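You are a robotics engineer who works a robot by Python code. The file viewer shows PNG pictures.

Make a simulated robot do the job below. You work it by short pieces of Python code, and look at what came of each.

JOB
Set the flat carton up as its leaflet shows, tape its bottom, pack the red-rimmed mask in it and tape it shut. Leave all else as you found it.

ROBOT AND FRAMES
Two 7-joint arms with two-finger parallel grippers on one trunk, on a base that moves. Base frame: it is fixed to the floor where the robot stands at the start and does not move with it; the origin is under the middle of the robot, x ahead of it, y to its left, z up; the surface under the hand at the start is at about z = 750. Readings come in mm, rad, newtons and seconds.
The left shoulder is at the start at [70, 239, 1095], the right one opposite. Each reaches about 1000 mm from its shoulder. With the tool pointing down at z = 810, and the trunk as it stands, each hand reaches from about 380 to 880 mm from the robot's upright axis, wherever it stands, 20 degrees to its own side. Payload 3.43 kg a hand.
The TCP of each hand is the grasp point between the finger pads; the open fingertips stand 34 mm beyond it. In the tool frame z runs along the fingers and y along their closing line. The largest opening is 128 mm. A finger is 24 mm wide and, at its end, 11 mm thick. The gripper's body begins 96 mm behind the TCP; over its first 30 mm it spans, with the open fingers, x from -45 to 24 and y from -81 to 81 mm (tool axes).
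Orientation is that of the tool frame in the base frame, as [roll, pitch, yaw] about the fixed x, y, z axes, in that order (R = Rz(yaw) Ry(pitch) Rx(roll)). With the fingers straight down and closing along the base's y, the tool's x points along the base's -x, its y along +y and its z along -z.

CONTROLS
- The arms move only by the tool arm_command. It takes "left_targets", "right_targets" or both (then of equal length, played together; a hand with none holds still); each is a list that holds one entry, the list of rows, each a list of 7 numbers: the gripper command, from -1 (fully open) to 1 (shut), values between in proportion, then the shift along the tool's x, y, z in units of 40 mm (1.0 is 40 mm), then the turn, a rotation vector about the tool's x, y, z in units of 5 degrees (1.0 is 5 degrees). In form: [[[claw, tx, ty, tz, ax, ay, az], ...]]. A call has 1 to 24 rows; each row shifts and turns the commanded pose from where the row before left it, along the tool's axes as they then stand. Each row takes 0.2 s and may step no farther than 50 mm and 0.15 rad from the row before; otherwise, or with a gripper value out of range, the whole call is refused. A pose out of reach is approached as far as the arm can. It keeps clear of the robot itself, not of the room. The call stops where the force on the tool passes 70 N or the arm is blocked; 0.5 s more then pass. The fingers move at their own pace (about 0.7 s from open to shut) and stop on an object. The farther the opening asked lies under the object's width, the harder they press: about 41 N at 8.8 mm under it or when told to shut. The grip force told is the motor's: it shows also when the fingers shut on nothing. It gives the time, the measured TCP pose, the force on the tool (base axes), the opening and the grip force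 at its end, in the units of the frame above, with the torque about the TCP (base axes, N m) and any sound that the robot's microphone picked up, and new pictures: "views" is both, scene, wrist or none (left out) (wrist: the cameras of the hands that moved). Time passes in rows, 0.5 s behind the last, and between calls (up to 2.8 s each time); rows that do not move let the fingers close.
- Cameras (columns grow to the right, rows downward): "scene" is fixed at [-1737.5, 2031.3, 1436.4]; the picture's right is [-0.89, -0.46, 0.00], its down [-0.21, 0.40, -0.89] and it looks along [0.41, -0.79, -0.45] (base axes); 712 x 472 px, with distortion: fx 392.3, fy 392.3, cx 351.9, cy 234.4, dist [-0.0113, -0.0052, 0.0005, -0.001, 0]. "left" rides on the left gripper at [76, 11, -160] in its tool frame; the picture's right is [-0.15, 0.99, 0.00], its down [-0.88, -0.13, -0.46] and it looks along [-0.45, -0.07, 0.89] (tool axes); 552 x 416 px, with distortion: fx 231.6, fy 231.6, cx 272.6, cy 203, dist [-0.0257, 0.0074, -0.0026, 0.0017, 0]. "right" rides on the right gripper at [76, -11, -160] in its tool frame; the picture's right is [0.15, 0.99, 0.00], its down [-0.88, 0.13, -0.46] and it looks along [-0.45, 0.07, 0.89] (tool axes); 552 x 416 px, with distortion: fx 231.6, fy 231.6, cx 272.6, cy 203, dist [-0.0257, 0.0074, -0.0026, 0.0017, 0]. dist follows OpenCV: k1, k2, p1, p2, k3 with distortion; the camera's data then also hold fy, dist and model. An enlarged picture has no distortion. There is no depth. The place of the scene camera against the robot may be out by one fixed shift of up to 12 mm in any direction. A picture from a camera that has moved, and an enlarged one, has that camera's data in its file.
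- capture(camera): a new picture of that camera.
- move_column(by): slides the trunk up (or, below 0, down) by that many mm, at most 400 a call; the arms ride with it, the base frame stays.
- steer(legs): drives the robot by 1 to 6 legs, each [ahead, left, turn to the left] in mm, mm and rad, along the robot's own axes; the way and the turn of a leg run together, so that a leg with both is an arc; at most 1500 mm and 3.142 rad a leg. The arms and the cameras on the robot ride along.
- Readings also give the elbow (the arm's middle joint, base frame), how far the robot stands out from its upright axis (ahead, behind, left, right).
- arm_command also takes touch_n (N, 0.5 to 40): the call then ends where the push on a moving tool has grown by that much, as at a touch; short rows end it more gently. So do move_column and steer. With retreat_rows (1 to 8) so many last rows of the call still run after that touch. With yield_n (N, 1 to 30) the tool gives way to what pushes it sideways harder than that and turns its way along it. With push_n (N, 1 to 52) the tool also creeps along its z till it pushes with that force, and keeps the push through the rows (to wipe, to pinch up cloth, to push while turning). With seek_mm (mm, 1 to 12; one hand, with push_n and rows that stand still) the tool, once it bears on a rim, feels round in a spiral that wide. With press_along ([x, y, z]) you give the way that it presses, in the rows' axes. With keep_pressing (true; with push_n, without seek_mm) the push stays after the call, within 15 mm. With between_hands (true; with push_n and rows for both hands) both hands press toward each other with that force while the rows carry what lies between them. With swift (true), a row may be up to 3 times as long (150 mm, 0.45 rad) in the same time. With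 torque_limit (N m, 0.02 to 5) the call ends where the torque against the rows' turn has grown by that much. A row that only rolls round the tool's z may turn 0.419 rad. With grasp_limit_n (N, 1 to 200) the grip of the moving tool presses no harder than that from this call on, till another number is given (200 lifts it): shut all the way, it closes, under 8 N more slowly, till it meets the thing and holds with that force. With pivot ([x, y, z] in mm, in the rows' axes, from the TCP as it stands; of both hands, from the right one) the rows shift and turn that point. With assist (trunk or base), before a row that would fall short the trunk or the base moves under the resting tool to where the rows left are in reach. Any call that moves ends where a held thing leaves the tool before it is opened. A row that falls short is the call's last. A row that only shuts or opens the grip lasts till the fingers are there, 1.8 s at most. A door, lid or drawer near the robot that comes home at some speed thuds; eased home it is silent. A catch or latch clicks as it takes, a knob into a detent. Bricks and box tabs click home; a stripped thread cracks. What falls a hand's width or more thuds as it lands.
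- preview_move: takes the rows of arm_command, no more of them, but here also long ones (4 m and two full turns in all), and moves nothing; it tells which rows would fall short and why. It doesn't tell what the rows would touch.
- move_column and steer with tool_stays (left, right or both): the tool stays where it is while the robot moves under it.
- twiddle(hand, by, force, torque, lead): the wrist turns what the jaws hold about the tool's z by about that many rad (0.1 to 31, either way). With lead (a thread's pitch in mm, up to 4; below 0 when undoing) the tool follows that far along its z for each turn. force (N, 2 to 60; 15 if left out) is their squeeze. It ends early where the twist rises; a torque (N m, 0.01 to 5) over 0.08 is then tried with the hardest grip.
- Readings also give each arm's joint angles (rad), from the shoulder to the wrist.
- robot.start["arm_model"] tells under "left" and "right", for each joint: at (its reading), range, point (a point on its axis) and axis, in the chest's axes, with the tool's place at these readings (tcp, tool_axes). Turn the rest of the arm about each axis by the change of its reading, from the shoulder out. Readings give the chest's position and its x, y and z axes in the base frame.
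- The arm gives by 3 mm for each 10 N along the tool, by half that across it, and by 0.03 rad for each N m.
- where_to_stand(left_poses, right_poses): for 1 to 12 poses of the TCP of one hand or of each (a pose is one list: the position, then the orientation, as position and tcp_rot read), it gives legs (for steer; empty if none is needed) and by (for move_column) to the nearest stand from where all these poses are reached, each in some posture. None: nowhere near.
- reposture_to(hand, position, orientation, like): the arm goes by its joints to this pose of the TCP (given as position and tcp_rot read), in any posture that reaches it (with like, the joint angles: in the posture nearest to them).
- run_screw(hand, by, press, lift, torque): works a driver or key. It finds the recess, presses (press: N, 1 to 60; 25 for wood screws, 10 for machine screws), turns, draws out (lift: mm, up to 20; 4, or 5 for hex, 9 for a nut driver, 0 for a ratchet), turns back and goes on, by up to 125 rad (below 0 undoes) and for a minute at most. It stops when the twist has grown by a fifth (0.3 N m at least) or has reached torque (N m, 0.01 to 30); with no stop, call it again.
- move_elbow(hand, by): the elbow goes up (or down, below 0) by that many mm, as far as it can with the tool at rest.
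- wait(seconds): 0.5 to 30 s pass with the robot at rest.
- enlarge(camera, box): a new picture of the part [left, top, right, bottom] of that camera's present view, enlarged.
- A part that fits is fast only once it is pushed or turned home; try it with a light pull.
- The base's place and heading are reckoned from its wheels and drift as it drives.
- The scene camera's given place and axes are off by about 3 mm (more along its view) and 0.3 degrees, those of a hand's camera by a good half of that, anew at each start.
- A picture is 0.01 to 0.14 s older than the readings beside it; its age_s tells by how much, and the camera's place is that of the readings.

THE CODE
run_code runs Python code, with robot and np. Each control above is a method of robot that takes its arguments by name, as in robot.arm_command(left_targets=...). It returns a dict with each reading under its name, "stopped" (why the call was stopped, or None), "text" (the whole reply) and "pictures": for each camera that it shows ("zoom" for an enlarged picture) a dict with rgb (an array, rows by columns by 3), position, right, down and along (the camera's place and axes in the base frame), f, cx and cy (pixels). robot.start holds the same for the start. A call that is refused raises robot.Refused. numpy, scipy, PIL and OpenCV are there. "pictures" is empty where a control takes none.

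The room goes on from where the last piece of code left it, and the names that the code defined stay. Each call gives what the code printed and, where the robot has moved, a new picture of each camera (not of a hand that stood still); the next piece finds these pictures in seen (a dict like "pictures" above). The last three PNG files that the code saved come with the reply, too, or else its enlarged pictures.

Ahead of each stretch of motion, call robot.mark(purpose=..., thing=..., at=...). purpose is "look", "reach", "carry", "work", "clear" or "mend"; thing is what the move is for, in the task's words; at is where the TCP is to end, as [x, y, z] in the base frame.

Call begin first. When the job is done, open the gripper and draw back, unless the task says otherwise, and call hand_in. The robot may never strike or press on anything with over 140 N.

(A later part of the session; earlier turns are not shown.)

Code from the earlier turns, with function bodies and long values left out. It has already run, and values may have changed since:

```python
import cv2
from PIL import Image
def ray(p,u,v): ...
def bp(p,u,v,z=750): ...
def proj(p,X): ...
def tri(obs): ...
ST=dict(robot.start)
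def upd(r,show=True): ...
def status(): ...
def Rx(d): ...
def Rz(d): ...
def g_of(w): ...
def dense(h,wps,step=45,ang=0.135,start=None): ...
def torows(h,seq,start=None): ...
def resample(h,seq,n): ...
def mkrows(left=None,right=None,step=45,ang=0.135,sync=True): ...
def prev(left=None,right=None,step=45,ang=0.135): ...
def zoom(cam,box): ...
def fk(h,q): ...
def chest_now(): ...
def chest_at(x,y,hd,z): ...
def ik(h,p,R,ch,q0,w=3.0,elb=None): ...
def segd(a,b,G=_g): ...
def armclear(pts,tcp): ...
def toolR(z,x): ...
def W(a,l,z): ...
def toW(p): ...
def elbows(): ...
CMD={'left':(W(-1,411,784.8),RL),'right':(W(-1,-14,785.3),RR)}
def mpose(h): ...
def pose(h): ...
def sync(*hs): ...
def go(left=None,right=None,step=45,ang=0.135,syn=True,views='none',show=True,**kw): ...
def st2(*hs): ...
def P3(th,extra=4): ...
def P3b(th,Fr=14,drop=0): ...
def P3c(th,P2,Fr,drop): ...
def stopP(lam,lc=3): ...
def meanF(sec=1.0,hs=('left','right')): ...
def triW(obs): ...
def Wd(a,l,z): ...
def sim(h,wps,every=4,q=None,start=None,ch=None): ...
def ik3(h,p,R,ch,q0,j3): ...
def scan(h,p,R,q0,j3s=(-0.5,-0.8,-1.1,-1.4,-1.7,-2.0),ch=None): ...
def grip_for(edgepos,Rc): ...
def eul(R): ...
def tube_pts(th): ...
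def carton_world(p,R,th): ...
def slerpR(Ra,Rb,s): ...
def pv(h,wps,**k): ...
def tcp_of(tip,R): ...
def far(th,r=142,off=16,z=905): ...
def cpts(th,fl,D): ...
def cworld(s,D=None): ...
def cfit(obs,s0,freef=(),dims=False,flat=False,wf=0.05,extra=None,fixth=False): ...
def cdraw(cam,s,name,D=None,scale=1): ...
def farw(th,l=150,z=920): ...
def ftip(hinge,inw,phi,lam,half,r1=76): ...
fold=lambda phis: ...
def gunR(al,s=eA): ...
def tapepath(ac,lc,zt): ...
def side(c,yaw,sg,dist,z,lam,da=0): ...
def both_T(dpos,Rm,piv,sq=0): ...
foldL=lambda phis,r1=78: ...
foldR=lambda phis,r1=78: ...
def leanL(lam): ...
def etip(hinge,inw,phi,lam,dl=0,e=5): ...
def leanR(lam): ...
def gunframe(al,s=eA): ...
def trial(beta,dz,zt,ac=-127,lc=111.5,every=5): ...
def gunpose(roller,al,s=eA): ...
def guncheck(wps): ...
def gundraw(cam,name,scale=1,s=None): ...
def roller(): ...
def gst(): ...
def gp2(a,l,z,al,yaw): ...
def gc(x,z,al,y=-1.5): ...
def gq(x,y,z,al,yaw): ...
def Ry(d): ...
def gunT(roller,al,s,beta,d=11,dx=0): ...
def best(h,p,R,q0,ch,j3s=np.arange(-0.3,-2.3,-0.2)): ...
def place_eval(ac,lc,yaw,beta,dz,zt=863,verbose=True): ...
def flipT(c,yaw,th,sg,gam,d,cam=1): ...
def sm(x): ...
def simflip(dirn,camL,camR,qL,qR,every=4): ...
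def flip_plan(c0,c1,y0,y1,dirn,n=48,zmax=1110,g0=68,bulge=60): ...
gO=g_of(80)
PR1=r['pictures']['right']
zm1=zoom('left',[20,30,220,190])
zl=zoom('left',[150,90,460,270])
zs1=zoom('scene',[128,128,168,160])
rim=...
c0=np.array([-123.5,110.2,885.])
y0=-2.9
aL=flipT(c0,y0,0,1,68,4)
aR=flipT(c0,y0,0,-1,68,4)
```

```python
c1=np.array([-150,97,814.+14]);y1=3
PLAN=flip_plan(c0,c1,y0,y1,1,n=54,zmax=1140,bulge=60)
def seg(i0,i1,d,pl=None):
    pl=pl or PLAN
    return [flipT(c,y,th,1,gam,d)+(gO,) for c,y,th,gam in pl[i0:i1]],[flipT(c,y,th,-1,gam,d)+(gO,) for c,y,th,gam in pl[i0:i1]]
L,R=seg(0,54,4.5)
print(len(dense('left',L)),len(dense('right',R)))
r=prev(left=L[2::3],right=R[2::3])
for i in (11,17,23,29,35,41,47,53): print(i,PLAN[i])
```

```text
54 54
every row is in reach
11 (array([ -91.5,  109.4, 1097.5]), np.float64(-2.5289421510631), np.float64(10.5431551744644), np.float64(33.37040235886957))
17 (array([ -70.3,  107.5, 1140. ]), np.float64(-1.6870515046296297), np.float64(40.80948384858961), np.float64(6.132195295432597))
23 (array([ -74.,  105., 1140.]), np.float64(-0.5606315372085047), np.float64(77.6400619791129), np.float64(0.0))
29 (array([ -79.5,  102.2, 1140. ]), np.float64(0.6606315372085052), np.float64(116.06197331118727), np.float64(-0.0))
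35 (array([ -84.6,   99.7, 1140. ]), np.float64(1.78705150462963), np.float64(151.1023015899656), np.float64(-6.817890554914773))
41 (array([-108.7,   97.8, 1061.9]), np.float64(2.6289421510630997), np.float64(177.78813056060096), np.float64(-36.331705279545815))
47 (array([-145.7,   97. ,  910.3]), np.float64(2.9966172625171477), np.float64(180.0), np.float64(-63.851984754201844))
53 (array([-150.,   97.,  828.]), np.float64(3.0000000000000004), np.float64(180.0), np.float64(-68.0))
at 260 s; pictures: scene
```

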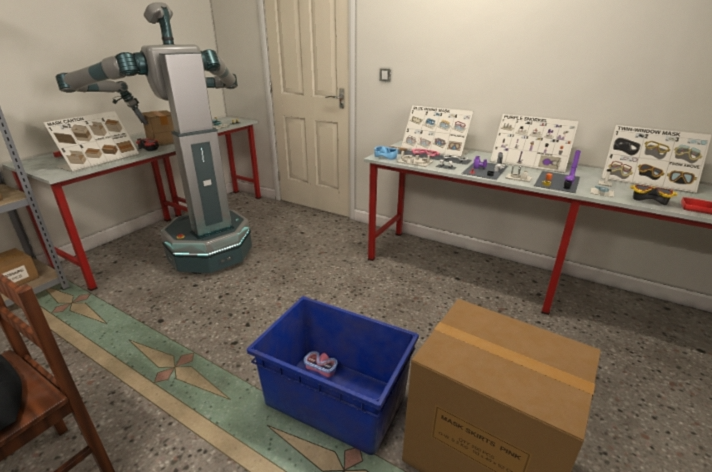

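```python
robot.mark(purpose="carry",thing="carton (turn it over, taped bottom down)",at=[float(x) for x in flipT(c1-[0,0,14],y1,180,1,-68,4.5)[0]])
L,R=seg(0,15,4.5)
r=go(left=L,right=R,views='both')
```

```text
t 263.7
l W [ -69.7  226.2 1146.7] err [-1.  -0.6  0.5] aerr 0.3 Fw [ 0.3 -0.1 -0.3] Tw [0.03, 0.0, 0.0] w 80.0 gf 0.1
   q [1.124, 0.906, -1.155, 1.719, 2.482, -1.038, -0.834] elbW [-301.4  661.6 1194.3] leaf (180, 180, 251)
r W [ -74.8  -13.8 1143.7] err [ 2.9 -3.7 -2.5] aerr 0.4 Fw [ 0.1 -0.4  0.3] Tw [-0.03, 0.01, 0.01] w 80.1 gf 0.0
   q [0.953, 0.827, -0.904, 1.768, 2.272, -1.061, -0.649] elbW [-324.5 -435.6 1143. ] leaf (703, 692, 461)
at 264 s; pictures: scene, right, left
```

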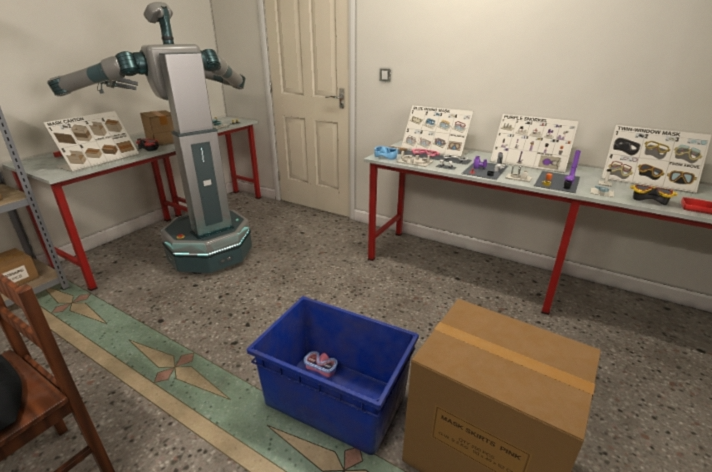

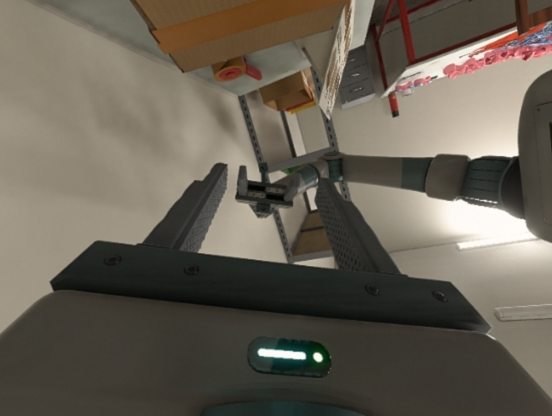

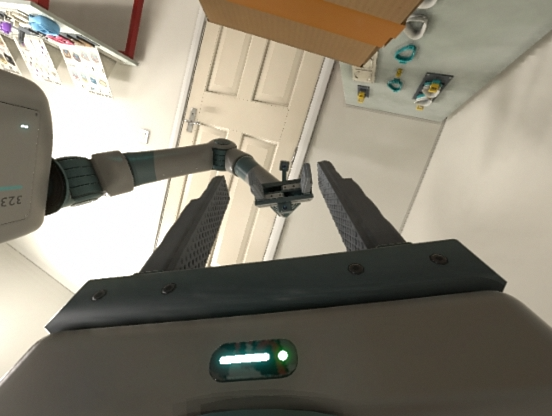

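```python
zs=zoom('scene',[124,90,194,160]); z1=zoom('left',[170,0,450,110]); z2=zoom('right',[90,0,370,120])
print(r['text'])
```

```text
clock: 263.7
left_position: [893.6, 198.1, 1146.7]
left_tcp_rot: [-2.179, 1.041, 2.069]
left_contact_force: [0.2, -0.2, -0.3]
left_torque: [0.03, -0.01, 0.0]
left_gripper_width: 80.0
left_finger_force: 0.1
left_joint angles: [1.124, 0.906, -1.155, 1.719, 2.482, -1.038, -0.834]
left_elbow: [829.1, 687.0, 1194.3]
right_position: [804.8, -24.9, 1143.7]
right_tcp_rot: [2.172, 1.041, -2.872]
right_contact_force: [0.0, -0.4, 0.3]
right_torque: [-0.02, 0.02, 0.01]
right_gripper_width: 80.1
right_finger_force: 0.0
right_joint angles: [0.953, 0.827, -0.904, 1.768, 2.272, -1.061, -0.649]
right_elbow: [423.2, -332.6, 1143.0]
left joints allow a turn about the tool's z of: [2.443, -4.014]
right joints allow a turn about the tool's z of: [4.014, -2.618]
trunk travel left (down, up): [-785.0, 155.0]
robot x, y, heading: [307.8, 285.9, -0.38]
stands out: [666.0, 299.0, 642.0, 625.0]
chest position: [317.9, 287.7, 1307.6]
chest axes: [[0.9288, -0.3705, -0.004], [0.3705, 0.9288, -0.0001], [0.0037, -0.0014, 1.0]]
at 264 s; pictures: 323_zoom.png, 324_zoom.png, 325_zoom.png
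```

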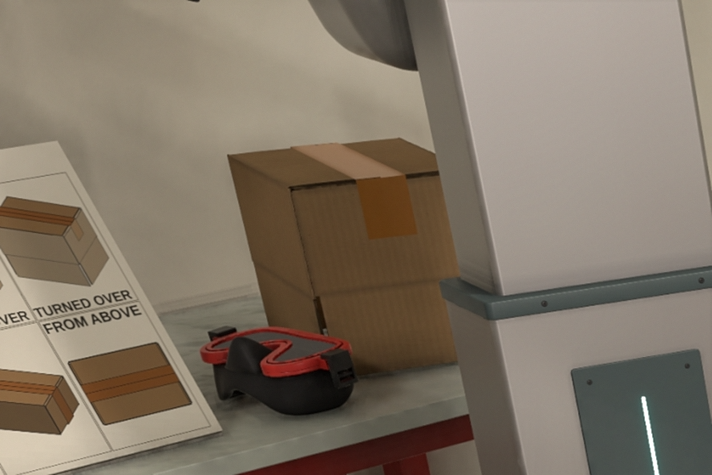

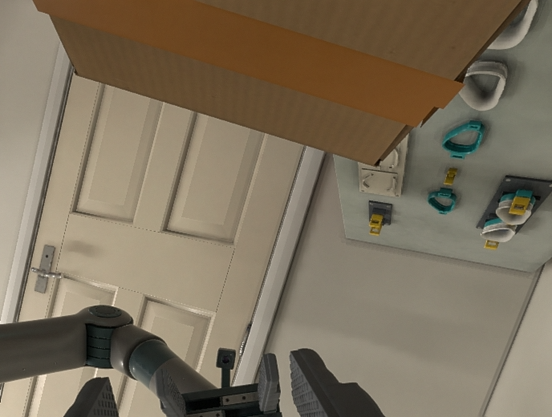

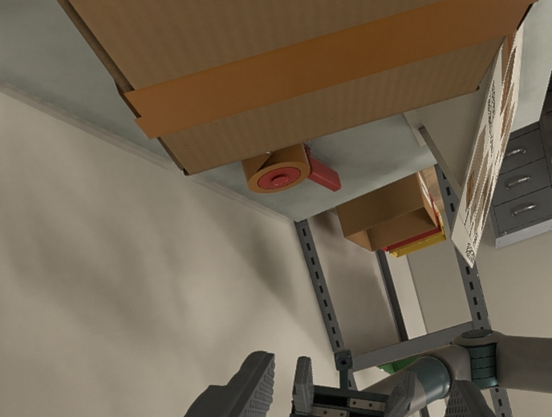

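```python
for k,(u,v) in [('uLF',(228,155)),('uLN',(290,187)),('uRF',(399,138))]: print(k,toW(bp(zs,u,v,949)))
print('left cam', [toW(bp(z1,u,v,949)) for u,v in [(76,74),(377,165),(421,125),(462,83)]])
print('right cam',[toW(bp(z2,u,v,949)) for u,v in [(187,175),(478,91),(135,123),(124,93)]])
for i in range(10): print(i,PLAN[i][0],round(PLAN[i][2]),round(PLAN[i][3]))
```

```text
uLF [-31.6 207.7 949. ]
uLN [-267.3  219.2  949. ]
uRF [-44.1  35.7 949. ]
left cam [array([-244.7,   34.7,  949. ]), array([ -6.2,  24.4, 949. ]), array([  2.7,  86.9, 949. ]), array([  6.9, 131.1, 949. ])]
right cam [array([  9.6, 195.2, 949. ]), array([-232.7,  213.1,  949. ]), array([ 10.2, 113.2, 949. ]), array([  2. ,  85.5, 949. ])]
0 [-123.5  110.2  887.8] 0 68
1 [-123.5  110.2  895.7] 0 68
2 [-123.5  110.2  908. ] 0 68
3 [-123.1  110.2  924. ] 0 66
4 [-121.5  110.2  942.9] 0 64
5 [-118.9  110.2  964. ] 0 61
6 [-115.4  110.1  986.7] 0 57
7 [-111.3  110.1 1010.1] 0 53
8 [-106.7  109.9 1033.7] 0 49
9 [-101.7  109.8 1056.5] 3 44
at 264 s; pictures: none, as the robot has not moved
```

```python
sync('left','right')
c0=np.array([-120.,115.,885.]);y0=-3.3;G0_=60
def back(sg): return [flipT([-90,113,1060],y0,8,sg,38,-18)+(gO,),flipT(c0+[0,0,70],y0,0,sg,54,-18)+(gO,),flipT(c0,y0,0,sg,G0_,-12)+(gO,3)]
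robot.mark(purpose="mend",thing="carton (take it again by its long walls)",at=[float(x) for x in back(1)[-1][0]])
r=go(left=back(1),right=back(-1),views='both')
zl=zoom('left',[130,70,480,270]); zr=zoom('right',[90,70,440,270])
```

```text
t 266.3
l W [-112.1  242.3  921.4] err [0.7 1.1 1. ] aerr 0.4 Fw [0.3 0.1 0.4] Tw [-0.03, -0.01, -0.01] w 80.0 gf 0.1
   q [1.176, 0.859, -1.538, 1.93, 1.536, -0.967, -0.625] elbW [-278.8  643.6 1189.2] leaf (177, 152, 151)
r W [-128.7   -9.2  921.6] err [-1.5  2.   1.2] aerr 0.4 Fw [-0.4  0.   0.8] Tw [-0.02, 0.0, 0.0] w 80.1 gf 0.0
   q [0.979, 0.784, -1.29, 1.991, 1.354, -1.11, -0.447] elbW [-310.5 -417.6 1127.9] leaf (703, 550, 423)
at 266 s; pictures: scene, right, left, 327_zoom.png, 328_zoom.png
```

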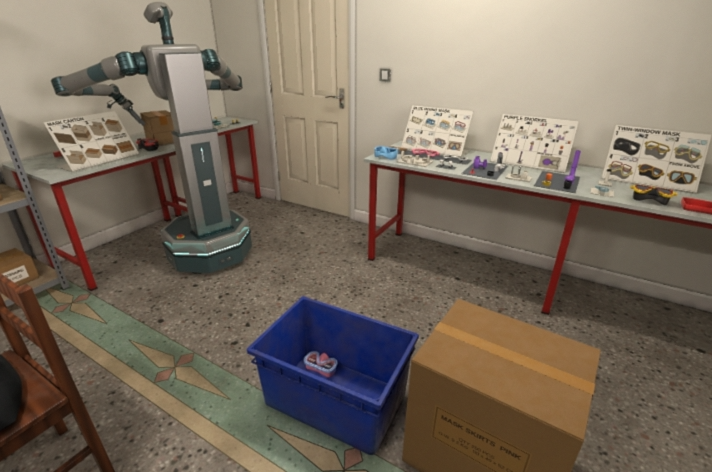

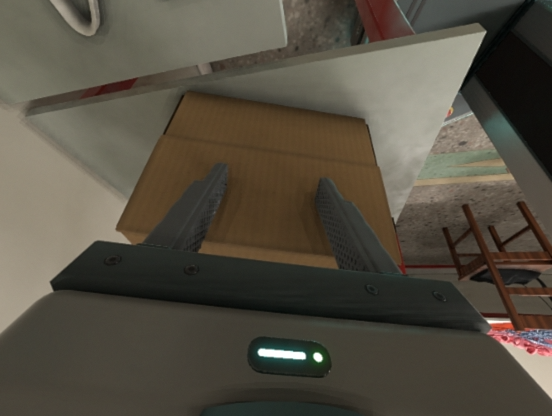

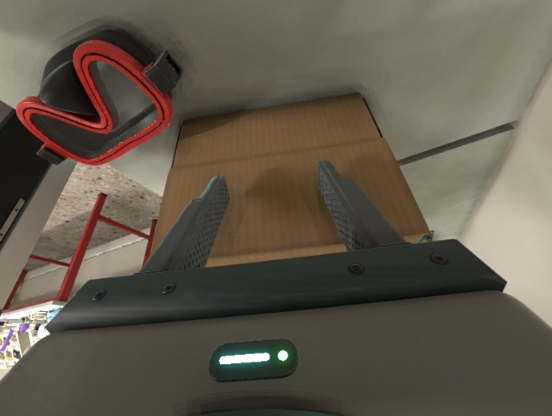

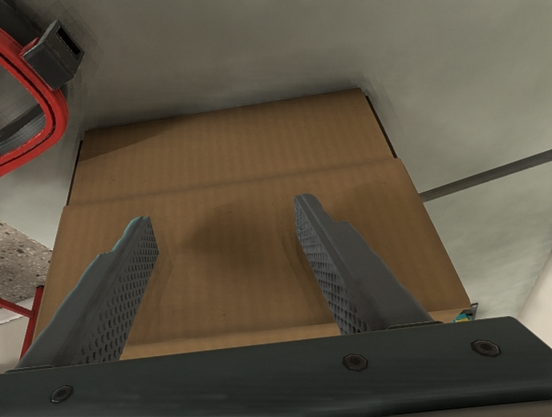

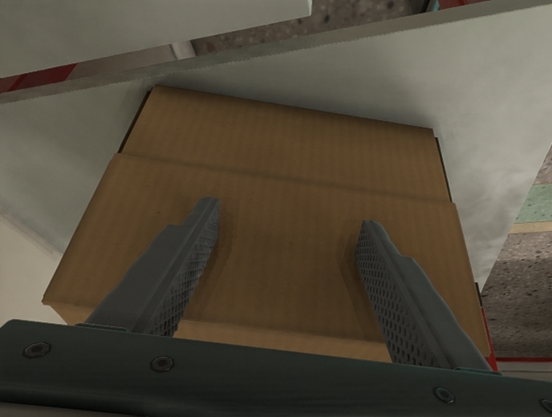

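```python
A={}
for cam,k,(u,v),z in [(zl,'wdLN',(64,206),836),(zl,'wdLF',(398,158),836),(zl,'tdLN',(86,131),750),(zl,'tdLF',(359,87),750),(zl,'wuLF',(471,304),949),(zr,'wdRF',(116,152),836),(zr,'wdRN',(455,203),836),(zr,'tdRF',(155,85),750),(zr,'tdRN',(433,128),750),(zr,'wuRF',(42,301),949),(zr,'wuRN',(490,354),949)]:
    A[k]=toW(bp(cam,u,v,z));print(k,A[k])
print((A['wdLN']+A['wdLF']+A['wdRN']+A['wdRF'])/4)
for a,b in(('wdLN','wdLF'),('wdRN','wdRF'),('tdLN','tdLF'),('tdRN','tdRF')): d=A[b]-A[a];print(np.degrees(np.arctan2(d[1],d[0])))
# fingertip corners in tool frame from the picture (plane y=+-40)
for h,cam,pts in(('left',zl,[(133,218,-40),(149,216,-40),(158,250,-40),(296,196,40),(313,194,40),(297,232,40)]),('right',zr,[(203,197,-40),(219,198,-40),(218,232,-40),(362,221,40),(357,257,40)])):
    p,R=mpose(h)
    for u,v,y in pts:
        o,d=ray(cam,u,v);o=R.T@(o-p);d=R.T@d;print(h,(u,v),(o+d*(y-o[1])/d[1]).round(1))
```

```text
wdLN [-232.4  208.2  836. ]
wdLF [  7.5 194.8 836. ]
tdLN [-228.4  207.1  750. ]
tdLF [  4.2 195.  750. ]
wuLF [  6.6 198.  949. ]
wdRF [ -6.   20.6 836. ]
wdRN [-248.    34.8  836. ]
tdRF [ -8.1  24.4 750. ]
tdRN [-244.5   35.5  750. ]
wuRF [ -5.5  20.8 949. ]
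wuRN [-247.5   34.3  949. ]
[-119.7  114.6  836. ]
-3.2188626048956452
-3.3551202872039734
-2.979265178404181
-2.7027894800198653
left (133, 218) [ 22.7 -40.   -0.4]
left (149, 216) [ 13.5 -40.   27.3]
left (158, 250) [ -7.6 -40.   27.8]
left (296, 196) [13.6 40.  25.4]
left (313, 194) [ 28.   40.  -18.4]
left (297, 232) [-8.9 40.  29.6]
right (203, 197) [ 25.  -40.  -13.9]
right (219, 198) [ 10.8 -40.   29.8]
right (218, 232) [-11.3 -40.   34. ]
right (362, 221) [ 9.7 40.  28.5]
right (357, 257) [-8.6 40.  19.8]
at 266 s; pictures: none, as the robot has not moved
```

```python
sync('left','right')
c0=np.array([-119.7,114.6,885.]);y0=-3.2
PLAN=flip_plan(c0,c1,y0,y1,1,n=70,zmax=1125,bulge=55,g0=60)
PLAN=[(c,y,th,gam*(64/60 if gam<0 else 1)) for c,y,th,gam in PLAN]
def gob(L,R,F,views='both',**kw):
    rows={h:torows(h,[(w[0],w[1],w[2]) for w in s]) for h,s in(('left',L),('right',R))}
    r=robot.arm_command(left_targets=[rows['left']],right_targets=[rows['right']],push_n=F,between_hands=True,views=views,**kw);upd(r,False)
    keys=('clock','left_','right_','trunk travel','robot x','stands out','chest ','left joints','right joints')
    CMD['left']=L[-1][:2];CMD['right']=R[-1][:2];st2()
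    print('\n'.join(l for l in r['text'].split('\n') if not l.startswith(keys)));return r
aL=flipT(c0,y0,0,1,60,0)+(gO,);aR=flipT(c0,y0,0,-1,60,0)+(gO,)
robot.mark(purpose="mend",thing="carton (squeeze its long walls again)",at=[float(x) for x in aL[0]])
r=go(left=[aL+(2,)],right=[aR+(2,)])
robot.mark(purpose="carry",thing="carton (turn it over, taped bottom down)",at=[float(x) for x in flipT(c1-[0,0,14],y1,180,1,-64,0)[0]])
L,R=seg(0,4,0)
r=gob([aL]*4+L,[aR]*4+R,16)
```

```text
t 267.2
l W [-112.1  230.7  918.4] err [ 1.2  1.8 -2. ] aerr 0.3 Fw [0.6 5.6 0.1] Tw [0.14, 0.03, -0.01] w 80.0 gf 0.1
   q [1.175, 0.834, -1.541, 1.936, 1.504, -0.969, -0.586] elbW [-277.9  636.7 1187.8] leaf (174, 149, 157)
r W [-126.5   -1.8  920.2] err [-0.4 -2.2 -0.2] aerr 0.3 Fw [-0.9 -4.9  0.1] Tw [-0.11, -0.01, 0.08] w 80.1 gf 0.1
   q [0.984, 0.761, -1.295, 1.984, 1.335, -1.122, -0.426] elbW [-303.9 -409.3 1131. ] leaf (703, 541, 417)
t 269.4
l W [-113.8  230.1  941.7] err [-0.5  1.1 -1.4] aerr 1.5 Fw [ 1.1 15.9 -0.4] Tw [0.4, -0.03, -0.06] w 80.0 gf 0.1
   q [1.21, 0.838, -1.527, 1.965, 1.515, -1.012, -0.55] elbW [-273.4  636.9 1198.3] leaf (186, 167, 165)
r W [-125.6   -0.2  941. ] err [ 0.5 -0.4 -2.1] aerr 1.7 Fw [ -0.4 -16.2  -1. ] Tw [-0.39, 0.02, 0.08] w 80.1 gf 0.1
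   q [1.021, 0.759, -1.283, 2.009, 1.356, -1.168, -0.393] elbW [-297.2 -408.8 1140.8] leaf (703, 543, 415)
at 269 s; pictures: scene, right, left
```

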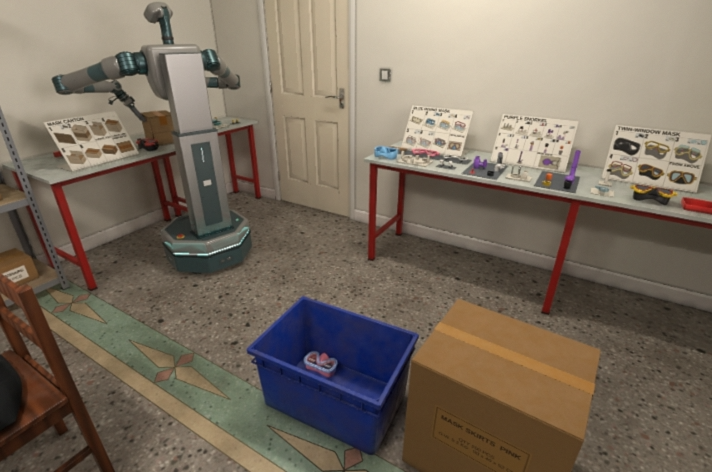

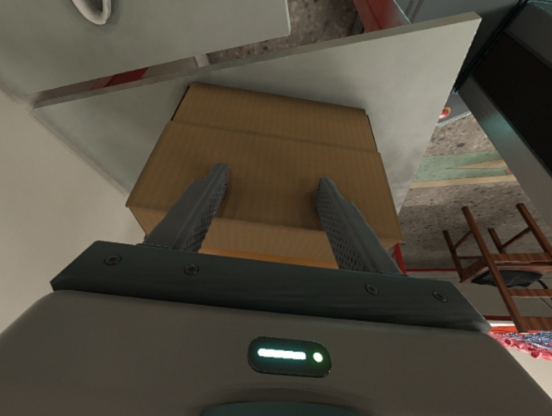

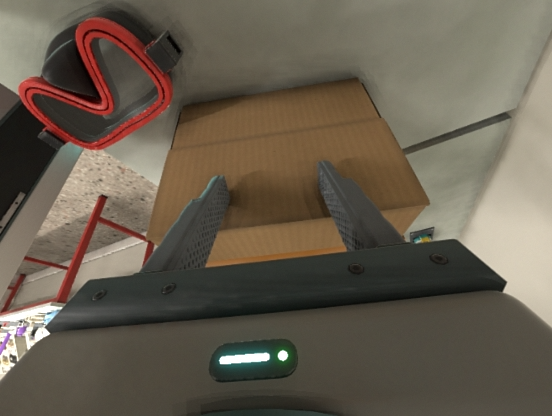

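```python
zl=zoom('left',[130,60,480,270]); zr=zoom('right',[90,60,440,270]); zs=zoom('scene',[124,95,194,165])
```

```text
at 269 s; pictures: 333_zoom.png, 334_zoom.png, 335_zoom.png
```

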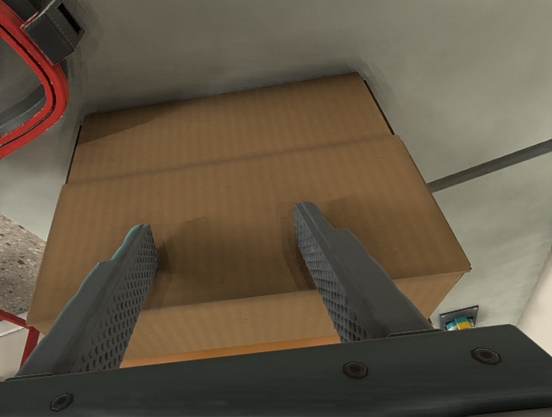

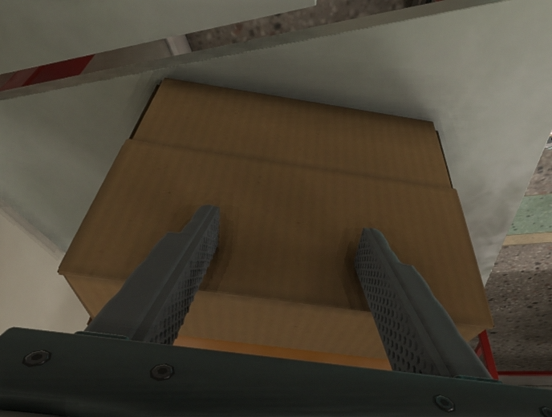

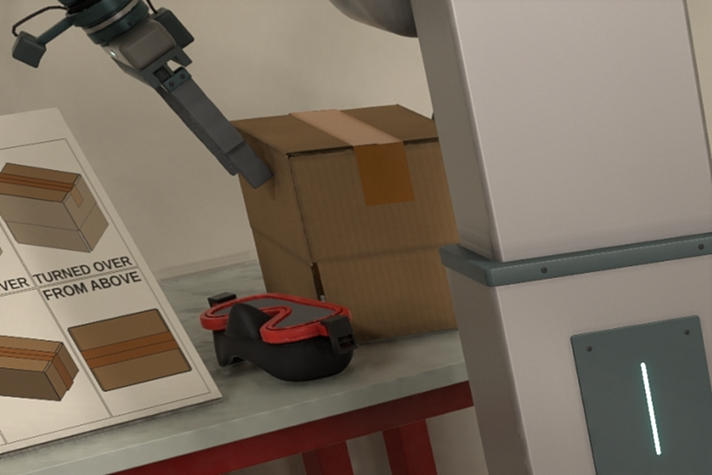

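```python
a=r['pictures']['left'];b=seen['left']
print(a.get('age_s'),b.get('age_s'))
im=np.concatenate([a['rgb'][60:270,130:480],b['rgb'][60:270,130:480]],0)
Image.fromarray(im).resize((1050,1260),Image.BICUBIC).save('cmp.png')
print([(k,ST[k]) for k in('left_contact_force','right_contact_force')])
```

```text
0.086 0.086
[('left_contact_force', [6.6, 14.5, -0.4]), ('right_contact_force', [-6.0, -15.0, -1.0])]
at 269 s; pictures: cmp.png
```

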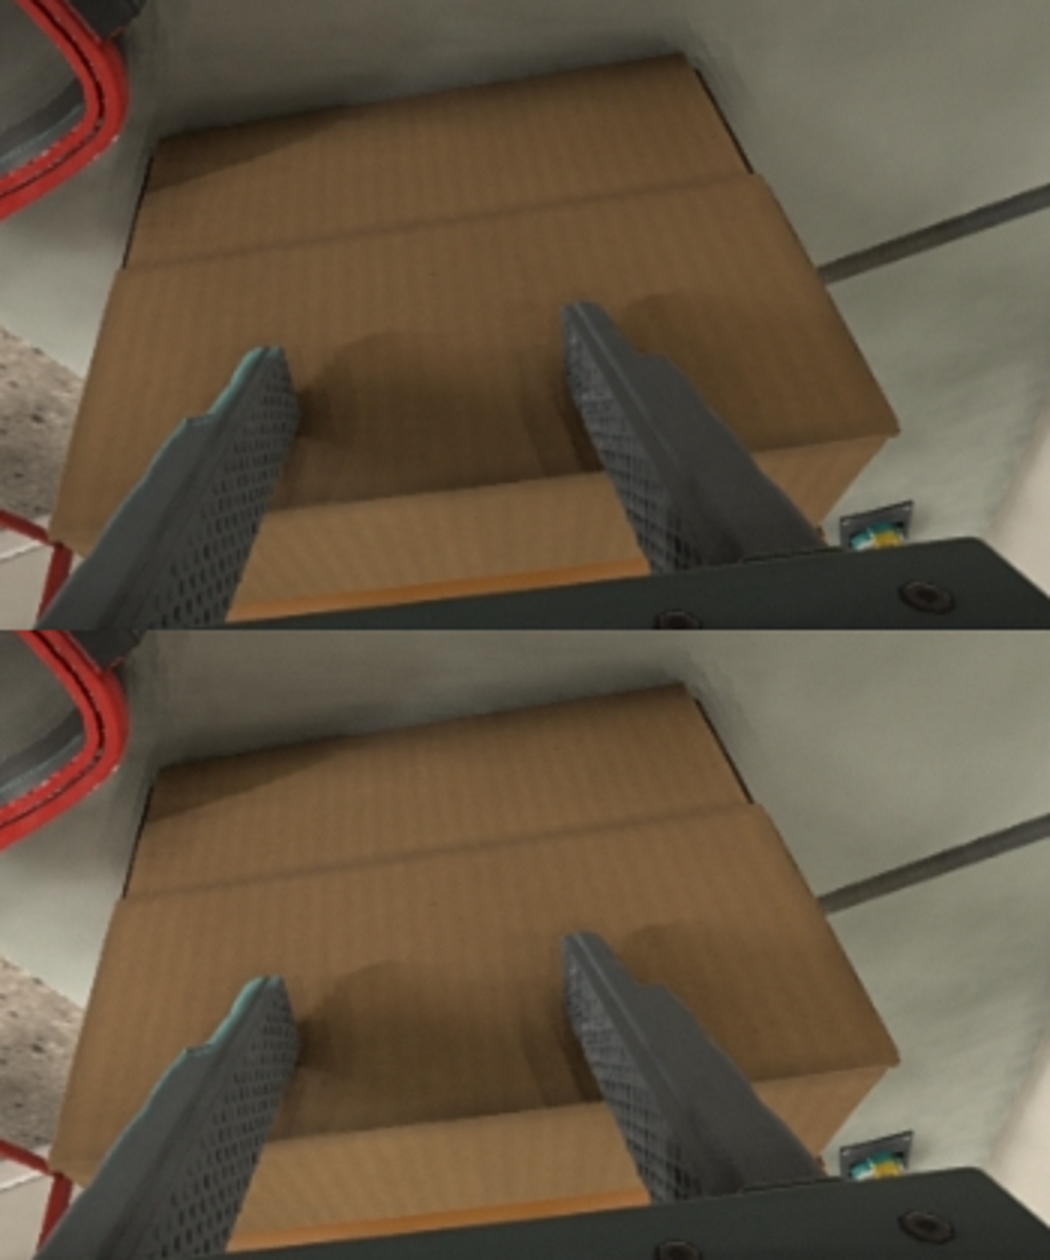

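```python
robot.mark(purpose="mend",thing="carton (fingers back down its long walls)",at=[float(x) for x in aL[0]])
keep=dict(CMD)
r=go(left=[aL+(4,)],right=[aR+(4,)],touch_n=4.0)
print(r['stopped'])
```

```text
t 270.9
l W [-112.4  230.4  918.9] err [ 0.9  1.6 -1.5] aerr 0.9 Fw [ 0.8 13.8  0.3] Tw [0.32, -0.02, -0.06] w 80.0 gf 0.0
   q [1.175, 0.829, -1.534, 1.937, 1.496, -0.986, -0.576] elbW [-275.4  635.1 1187.1] leaf (174, 151, 159)
r W [-124.2   -1.2  920.6] err [ 1.9 -1.5  0.2] aerr 0.9 Fw [ -2.1 -15.5   0.6] Tw [-0.35, 0.02, 0.06] w 80.1 gf 0.0
   q [0.986, 0.754, -1.295, 1.981, 1.332, -1.138, -0.417] elbW [-302.8 -405.9 1129.1] leaf (703, 539, 417)
None
at 271 s; pictures: scene, right, left
```

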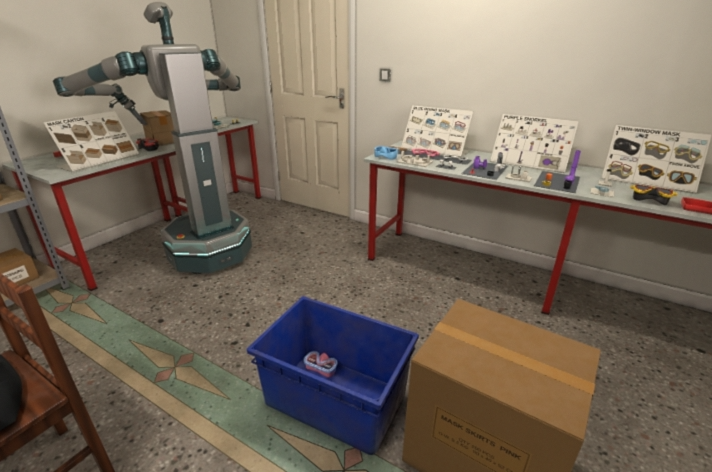

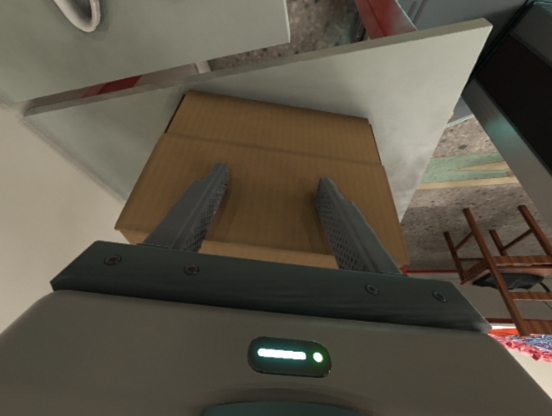

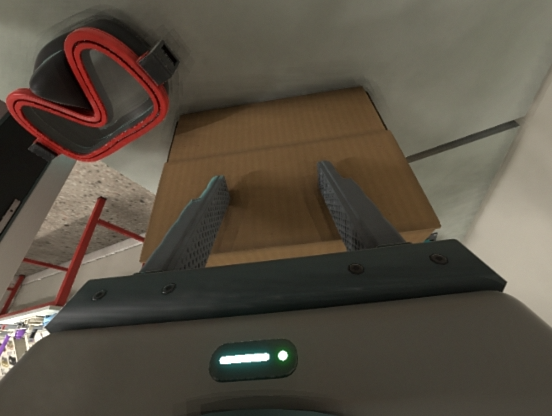

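```python
import linecache
r=meanF(1.5); print(r['text'])
```

```text
left meanF [1.84, 15.63, 0.9] T [0.312, -0.065, -0.05]
right meanF [-0.44, -14.26, 1.4] T [-0.336, 0.013, 0.07]
clock: 272.4
left_position: [855.0, 217.0, 918.6]
left_tcp_rot: [-3.14, 0.508, 1.159]
left_contact_force: [7.2, 14.0, 0.9]
left_mean force: [6.16, 13.97, 0.47]
left_torque: [0.27, -0.17, -0.05]
left_gripper_width: 80.0
left_finger_force: 0.0
left_joint angles: [1.175, 0.829, -1.534, 1.936, 1.494, -0.986, -0.576]
left_elbow: [844.8, 651.2, 1186.7]
right_position: [763.0, 4.2, 920.4]
right_tcp_rot: [3.14, 0.508, -1.984]
right_contact_force: [-5.4, -13.2, 1.4]
right_mean force: [-5.87, -13.12, 0.57]
right_torque: [-0.31, 0.13, 0.07]
right_gripper_width: 80.1
right_finger_force: 0.1
right_joint angles: [0.986, 0.754, -1.295, 1.981, 1.332, -1.138, -0.419]
right_elbow: [452.1, -315.5, 1130.5]
trunk travel left (down, up): [-785.0, 155.0]
robot x, y, heading: [307.8, 285.9, -0.38]
stands out: [598.0, 299.0, 605.0, 586.0]
chest position: [317.8, 287.9, 1307.4]
chest axes: [[0.9288, -0.3705, -0.0038], [0.3705, 0.9288, -0.0002], [0.0036, -0.0012, 1.0]]
at 272 s; pictures: scene
```

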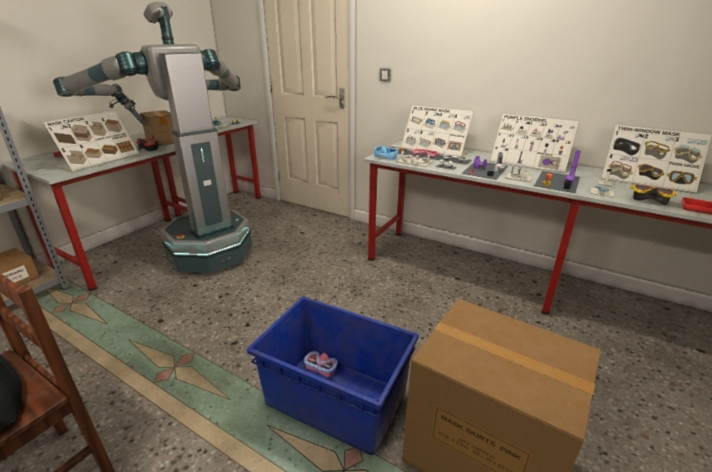

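```python
im=cv2.resize(np.ascontiguousarray(PR1['rgb']),None,fx=2,fy=2,interpolation=cv2.INTER_CUBIC)
Image.fromarray(im[:320,:960]).save('a.png')
for n,(u,v) in dict(plate1=(168,33),plate2=(221,20),blue=(177,6),ring=(100,63),ring2=(65,15),t2corner=(280,75),t2edge=(270,5),t1corner=(452,56)).items(): print(n,toW(bp(PR1,u,v,750)))
Image.fromarray(z1['rgb']).save('b.png')
for n,(u,v) in dict(ringA=(510,30),ringB=(483,88),card1=(360,192),card2=(402,196),teal=(463,138),teal2=(442,200),yel=(380,218)).items(): print(n,toW(bp(z1,u,v,752)))
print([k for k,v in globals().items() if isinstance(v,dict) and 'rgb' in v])
```

```text
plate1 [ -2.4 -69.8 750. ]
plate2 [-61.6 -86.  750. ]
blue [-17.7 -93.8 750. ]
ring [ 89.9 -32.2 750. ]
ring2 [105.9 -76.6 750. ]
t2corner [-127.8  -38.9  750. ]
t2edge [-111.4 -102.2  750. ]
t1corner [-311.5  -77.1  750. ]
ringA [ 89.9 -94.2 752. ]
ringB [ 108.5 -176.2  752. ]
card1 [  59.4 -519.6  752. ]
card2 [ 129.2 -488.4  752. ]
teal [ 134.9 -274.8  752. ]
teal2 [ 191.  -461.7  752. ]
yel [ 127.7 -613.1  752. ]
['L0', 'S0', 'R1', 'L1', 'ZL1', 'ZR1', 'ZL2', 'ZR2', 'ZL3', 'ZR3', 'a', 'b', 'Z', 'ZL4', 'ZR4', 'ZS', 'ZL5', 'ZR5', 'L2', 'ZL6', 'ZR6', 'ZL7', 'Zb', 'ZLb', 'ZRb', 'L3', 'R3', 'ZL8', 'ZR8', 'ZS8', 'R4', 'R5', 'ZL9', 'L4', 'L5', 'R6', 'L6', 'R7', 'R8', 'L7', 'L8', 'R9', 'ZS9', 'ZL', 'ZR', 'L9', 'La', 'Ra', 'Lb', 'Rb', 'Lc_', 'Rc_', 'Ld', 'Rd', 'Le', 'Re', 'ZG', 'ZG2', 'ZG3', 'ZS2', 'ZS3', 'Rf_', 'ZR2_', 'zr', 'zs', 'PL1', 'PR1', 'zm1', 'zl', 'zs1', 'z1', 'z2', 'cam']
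at 272 s; pictures: a.png, b.png
```

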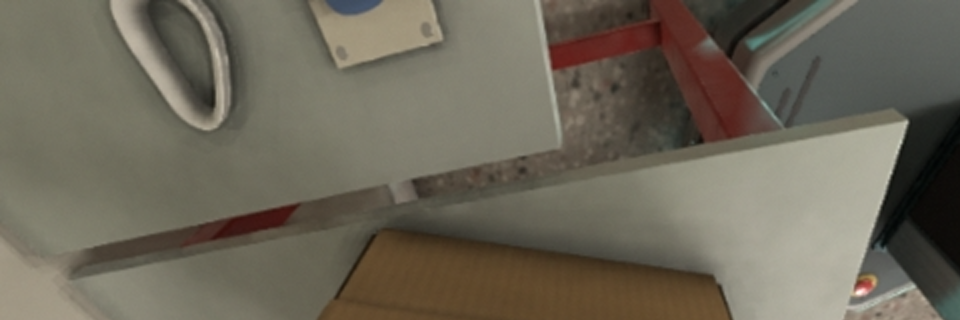

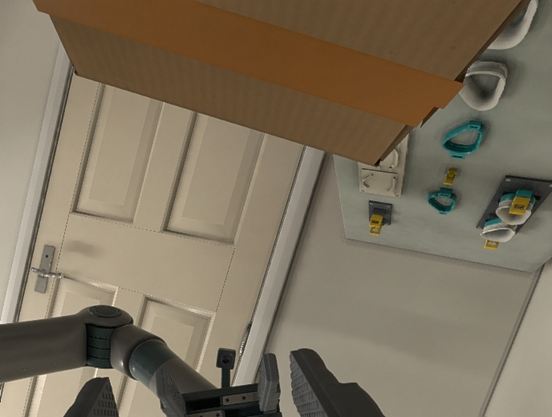

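```python
def RH(c,yaw,th,gam=0): return flipT(c,yaw,th,-1,gam,0)+(gO,)
def LH(c,yaw,gam=60): return flipT(np.array(c)-[0,0,4],yaw,0,1,gam,0)+(gO,)
Rt=[RH(c0,y0,0,g) for g in np.linspace(60,0,11)[1:]]+[RH(c0+[0,0,z],y0,0) for z in(0,5,10,15,15)]
Lt=[LH(c0,y0)]*10+[LH(c0+[0,0,z],y0) for z in(0,5,10,15,15)]
q=sim('right',Rt,every=3)
def lathe(n=48,zmax=1000):
    out=[];cs=c0+[0,0,15]
    for u in np.linspace(0,1,n+1)[1:]:
        s=sm((u-0.1)/0.8)
        z=cs[2]+(zmax-cs[2])*sm(u/0.25) if u<0.5 else c1[2]+(zmax-c1[2])*sm((1-u)/0.33)
        v=(u-0.12)/0.68
        out.append((np.array([cs[0]+(c1[0]-cs[0])*s,cs[1]+(c1[1]-cs[1])*s,z]),y0+(y1-y0)*s,180*(0.4*sm(v)+0.6*np.clip(v,0,1))))
    return out
LP=lathe()
q=sim('right',[RH(*w) for w in LP],every=6,q=q,start=Rt[-1][:2])
q=sim('left',[LH(*w[:2]) for w in LP],every=8)
```

```text
0 [-126.2   -1.9  917.5] [0.92, 0.79, -1.26, 1.95, 1.4, -1.02, -0.53] 0.0 0.0 elbW [-321.7 -421.4 1119.5] wr [-133.9 -140.5 1108.3] (703, 558, 417)
3 [-126.5   -6.8  907.3] [0.73, 0.84, -1.12, 1.85, 1.72, -0.81, -0.96] 0.0 0.0 elbW [-371.7 -437.7 1085.8] wr [-137.1 -197.4 1045.9] (703, 606, 422)
6 [-126.6   -8.3  896.1] [0.49, 0.77, -0.89, 1.67, 2.11, -0.85, -1.45] 0.0 0.0 elbW [-415.9 -417.2 1028.9] wr [-139.1 -232.4  969. ] (703, 636, 424)
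9 [-126.5   -6.2  885. ] [0.34, 0.62, -0.71, 1.45, 2.38, -1.07, -1.79] 0.0 0.0 elbW [-440.5 -367.5  974.6] wr [-139.6 -241.8  884.9] (701, 642, 423)
12 [-126.5   -6.2  895. ] [0.35, 0.63, -0.71, 1.48, 2.38, -1.05, -1.77] 0.0 0.0 elbW [-440.6 -371.9  977.7] wr [-139.6 -241.8  894.9] (702, 642, 422)
14 [-126.5   -6.2  900. ] [0.35, 0.64, -0.71, 1.49, 2.38, -1.04, -1.76] 0.0 0.0 elbW [-440.6 -374.1  979.3] wr [-139.6 -241.8  899.9] (702, 643, 422)
0 [-126.5   -6.2  902. ] [0.35, 0.64, -0.71, 1.5, 2.38, -1.04, -1.76] 0.0 0.0 elbW [-440.5 -375.   980. ] wr [-139.6 -241.8  901.9] (702, 643, 422)
6 [-126.6   -6.4  962.4] [0.39, 0.71, -0.72, 1.65, 2.39, -0.95, -1.56] 0.0 0.0 elbW [-435.  -401.3 1003.7] wr [-139.5 -242.   962.3] (703, 645, 420)
12 [-128.5   -8.4 1000. ] [0.49, 0.8, -0.84, 1.73, 2.5, -0.87, -1.07] 0.0 0.0 elbW [-419.4 -428.6 1038.7] wr [-138.7 -244.1  999.9] (703, 649, 421)
18 [-131.8  -11.8 1000. ] [0.59, 0.86, -1.0, 1.73, 2.65, -0.85, -0.54] 0.0 0.0 elbW [-405.2 -443.2 1065.4] wr [-137.1 -247.7  999.9] (703, 653, 424)
24 [-135.7  -15.9 1000. ] [0.71, 0.9, -1.18, 1.72, 2.8, -0.84, 0.02] 0.0 0.0 elbW [-389.4 -454.4 1093.6] wr [-135.3 -251.9  999.9] (703, 657, 427)
30 [-139.6  -19.8 1000. ] [0.77, 0.91, -1.27, 1.71, 2.86, -0.86, 0.61] 0.0 0.0 elbW [-381.7 -458.6 1107.4] wr [-133.5 -255.7  999.9] (703, 661, 430)
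36 [-142.5  -22.7  961.6] [0.73, 0.88, -1.28, 1.62, 2.86, -0.92, 1.05] 0.0 0.0 elbW [-381.  -447.4 1090.9] wr [-132.1 -258.4  961.6] (703, 662, 431)
42 [-143.7  -23.8  868.6] [0.65, 0.75, -1.3, 1.35, 2.86, -1.06, 0.99] 0.0 0.0 elbW [-377.9 -408.6 1045.8] wr [-131.5 -259.5  868.6] (703, 661, 434)
47 [-143.7  -23.8  828. ] [0.62, 0.69, -1.3, 1.21, 2.85, -1.14, 0.93] 0.0 0.0 elbW [-375.  -385.7 1025.8] wr [-131.5 -259.5  828. ] (701, 661, 436)
0 [-113.3  228.8  933.4] [1.18, 0.84, -1.52, 1.94, 1.53, -0.99, -0.6] 0.0 0.0 elbW [-275.2  634.7 1192.4] wr [-106.7  346.6 1137.8] (177, 158, 162)
8 [-114.7  228.3 1015.8] [1.3, 0.86, -1.47, 2.02, 1.62, -1.09, -0.52] 0.0 0.0 elbW [-270.4  642.8 1232.3] wr [-108.6  346.1 1220.2] (218, 217, 190)
16 [-123.5  224.7 1031.4] [1.33, 0.87, -1.46, 2.06, 1.62, -1.1, -0.45] 0.0 0.0 elbW [-271.   645.2 1239.6] wr [-120.   342.7 1235.8] (225, 225, 193)
24 [-136.3  219.5 1031.4] [1.32, 0.88, -1.46, 2.12, 1.57, -1.08, -0.36] 0.0 0.0 elbW [-273.  647. 1239.] wr [-136.6  337.5 1235.8] (224, 224, 189)
32 [-148.6  214.4 1030. ] [1.32, 0.88, -1.47, 2.17, 1.52, -1.07, -0.27] 0.0 0.0 elbW [-274.2  647.8 1237.3] wr [-152.5  332.3 1234.4] (222, 222, 186)
40 [-155.6  211.4  930.5] [1.15, 0.86, -1.55, 2.1, 1.33, -0.95, -0.28] 0.0 0.0 elbW [-283.8  640.5 1185.7] wr [-161.6  329.2 1134.9] (170, 136, 140)
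47 [-156.   211.2  859.4] [1.05, 0.82, -1.59, 2.0, 1.24, -0.86, -0.34] 0.0 0.0 elbW [-290.2  629.8 1150.6] wr [-162.2  329.1 1063.8] (134, 77, 109)
at 272 s; pictures: none, as the robot has not moved
```

```python
robot.mark(purpose="mend",thing="carton (bear on its wall with the flat fingertip ends, lift)",at=[float(x) for x in Rt[-1][0]])
r=gob(Lt,Rt,14)
zs=zoom('scene',[124,95,194,165])
```

```text
t 275.8
l W [-114.   230.6  929.9] err [-0.7  1.8 -1.5] aerr 1.1 Fw [ 1.6 13.3 -0.5] Tw [0.36, -0.02, -0.09] w 80.0 gf 0.1
   q [1.187, 0.831, -1.525, 1.948, 1.504, -1.005, -0.565] elbW [-271.6  636.2 1191.1] leaf (178, 158, 162)
r W [-126.4   -7.8  897.9] err [ 0.1 -1.6 -2.1] aerr 0.6 Fw [ -0.2 -13.3  -1.6] Tw [0.02, -0.0, 0.08] w 80.1 gf 0.2
   q [0.349, 0.653, -0.721, 1.504, 2.389, -1.03, -1.766] elbW [-443.7 -379.4  985.5] leaf (703, 645, 424)
at 276 s; pictures: scene, right, left, 341_zoom.png
```

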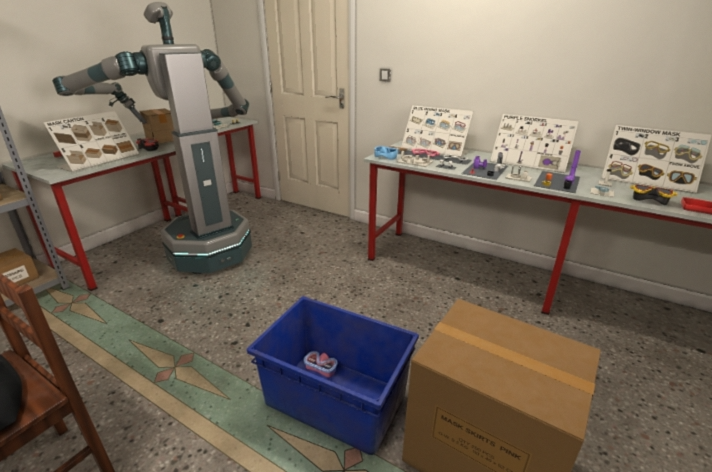

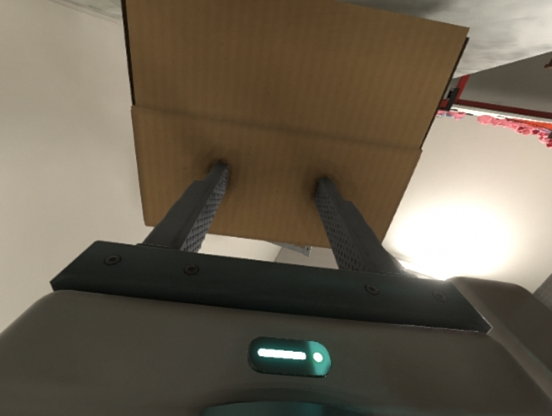

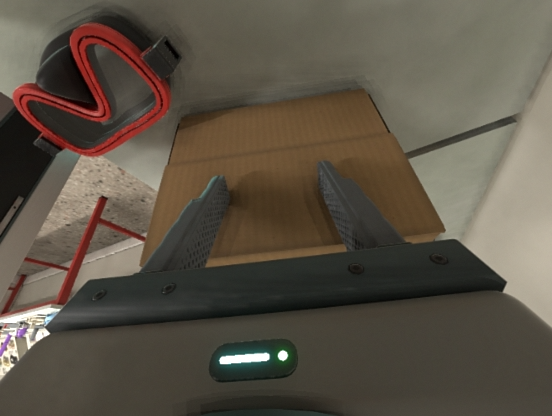

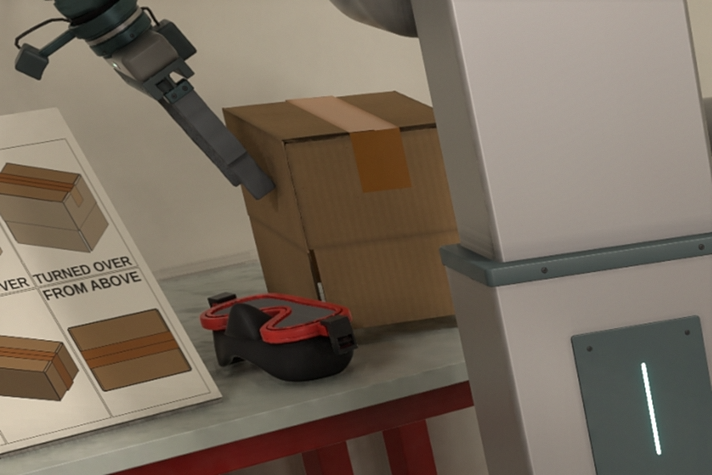

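```python
def LH2(i,w):
    gam=60+10*sm((i-30)/12);p,R=flipT(np.array(w[0])-[0,0,4],w[1],0,1,gam,0)
    return (p,R,g_of(50))
Ls=[LH2(i,w) for i,w in enumerate(LP)];Rs=[RH(*w) for w in LP]
robot.mark(purpose="carry",thing="carton (turn it over, taped bottom down)",at=[float(x) for x in Rs[-1][0]-[0,0,14]])
r=gob(Ls[:24],Rs[:24],18)
zs=zoom('scene',[124,75,204,165])
```

```text
t 281.2
l W [-134.3  220.1 1030.2] err [ 0.4 -0.1 -1.2] aerr 1.1 Fw [ 0.4 17.2  0.7] Tw [0.42, -0.04, -0.02] w 49.6 gf 0.1
   q [1.314, 0.867, -1.44, 2.124, 1.555, -1.122, -0.34] elbW [-271.8  645.8 1231.7] leaf (222, 222, 191)
r W [-133.4  -16.6  998. ] err [ 1.6 -1.4 -2. ] aerr 0.3 Fw [  0.7 -16.7  -1.6] Tw [0.0, 0.0, 0.04] w 80.1 gf 0.0
   q [0.621, 0.881, -1.047, 1.726, 2.69, -0.864, -0.005] elbW [-401.  -449.2 1076.6] leaf (703, 660, 428)
at 281 s; pictures: scene, right, left, 344_zoom.png
```

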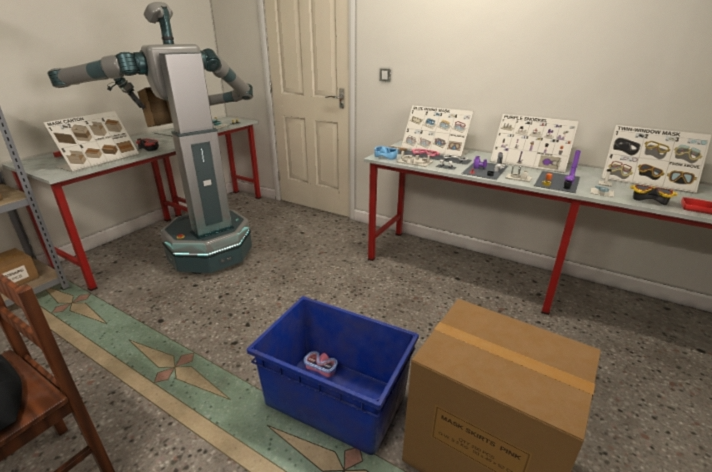

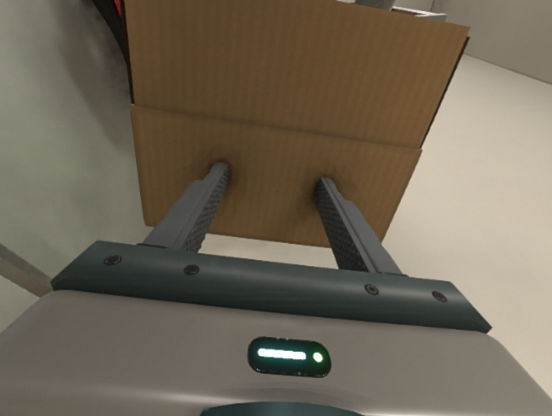

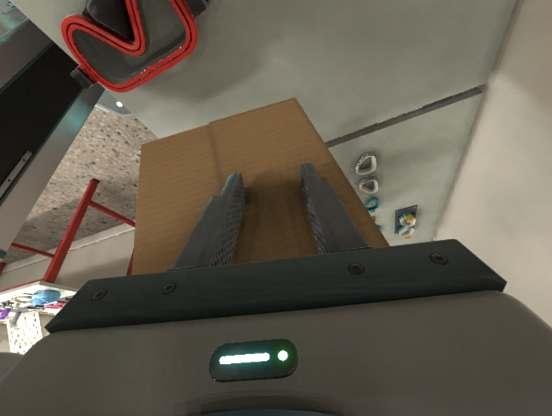

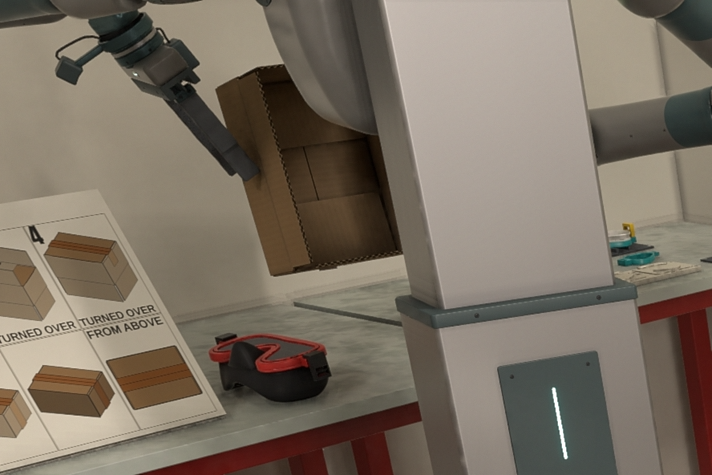

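```python
r=gob(Ls[24:],Rs[24:],18)
zs=zoom('scene',[124,95,194,165])
```

```text
t 286.5
l W [-157.6  206.4  861.1] err [-1.8 -0.4 -2.7] aerr 1.6 Fw [-0.4 16.8 -0.9] Tw [0.51, 0.02, -0.07] w 49.6 gf 0.0
   q [1.103, 0.724, -1.6, 2.025, 1.157, -1.108, -0.173] elbW [-259.9  599.4 1150.7] leaf (140, 102, 154)
r W [-143.6  -25.8  826.3] err [ 0.  -2.  -1.7] aerr 0.5 Fw [  0.3 -17.6  -0.1] Tw [-0.02, 0.0, 0.12] w 80.1 gf 0.1
   q [0.609, 0.7, -1.281, 1.229, 2.836, -1.127, 0.944] elbW [-378.2 -388.1 1026.4] leaf (703, 665, 438)
at 287 s; pictures: scene, right, left, 347_zoom.png
```

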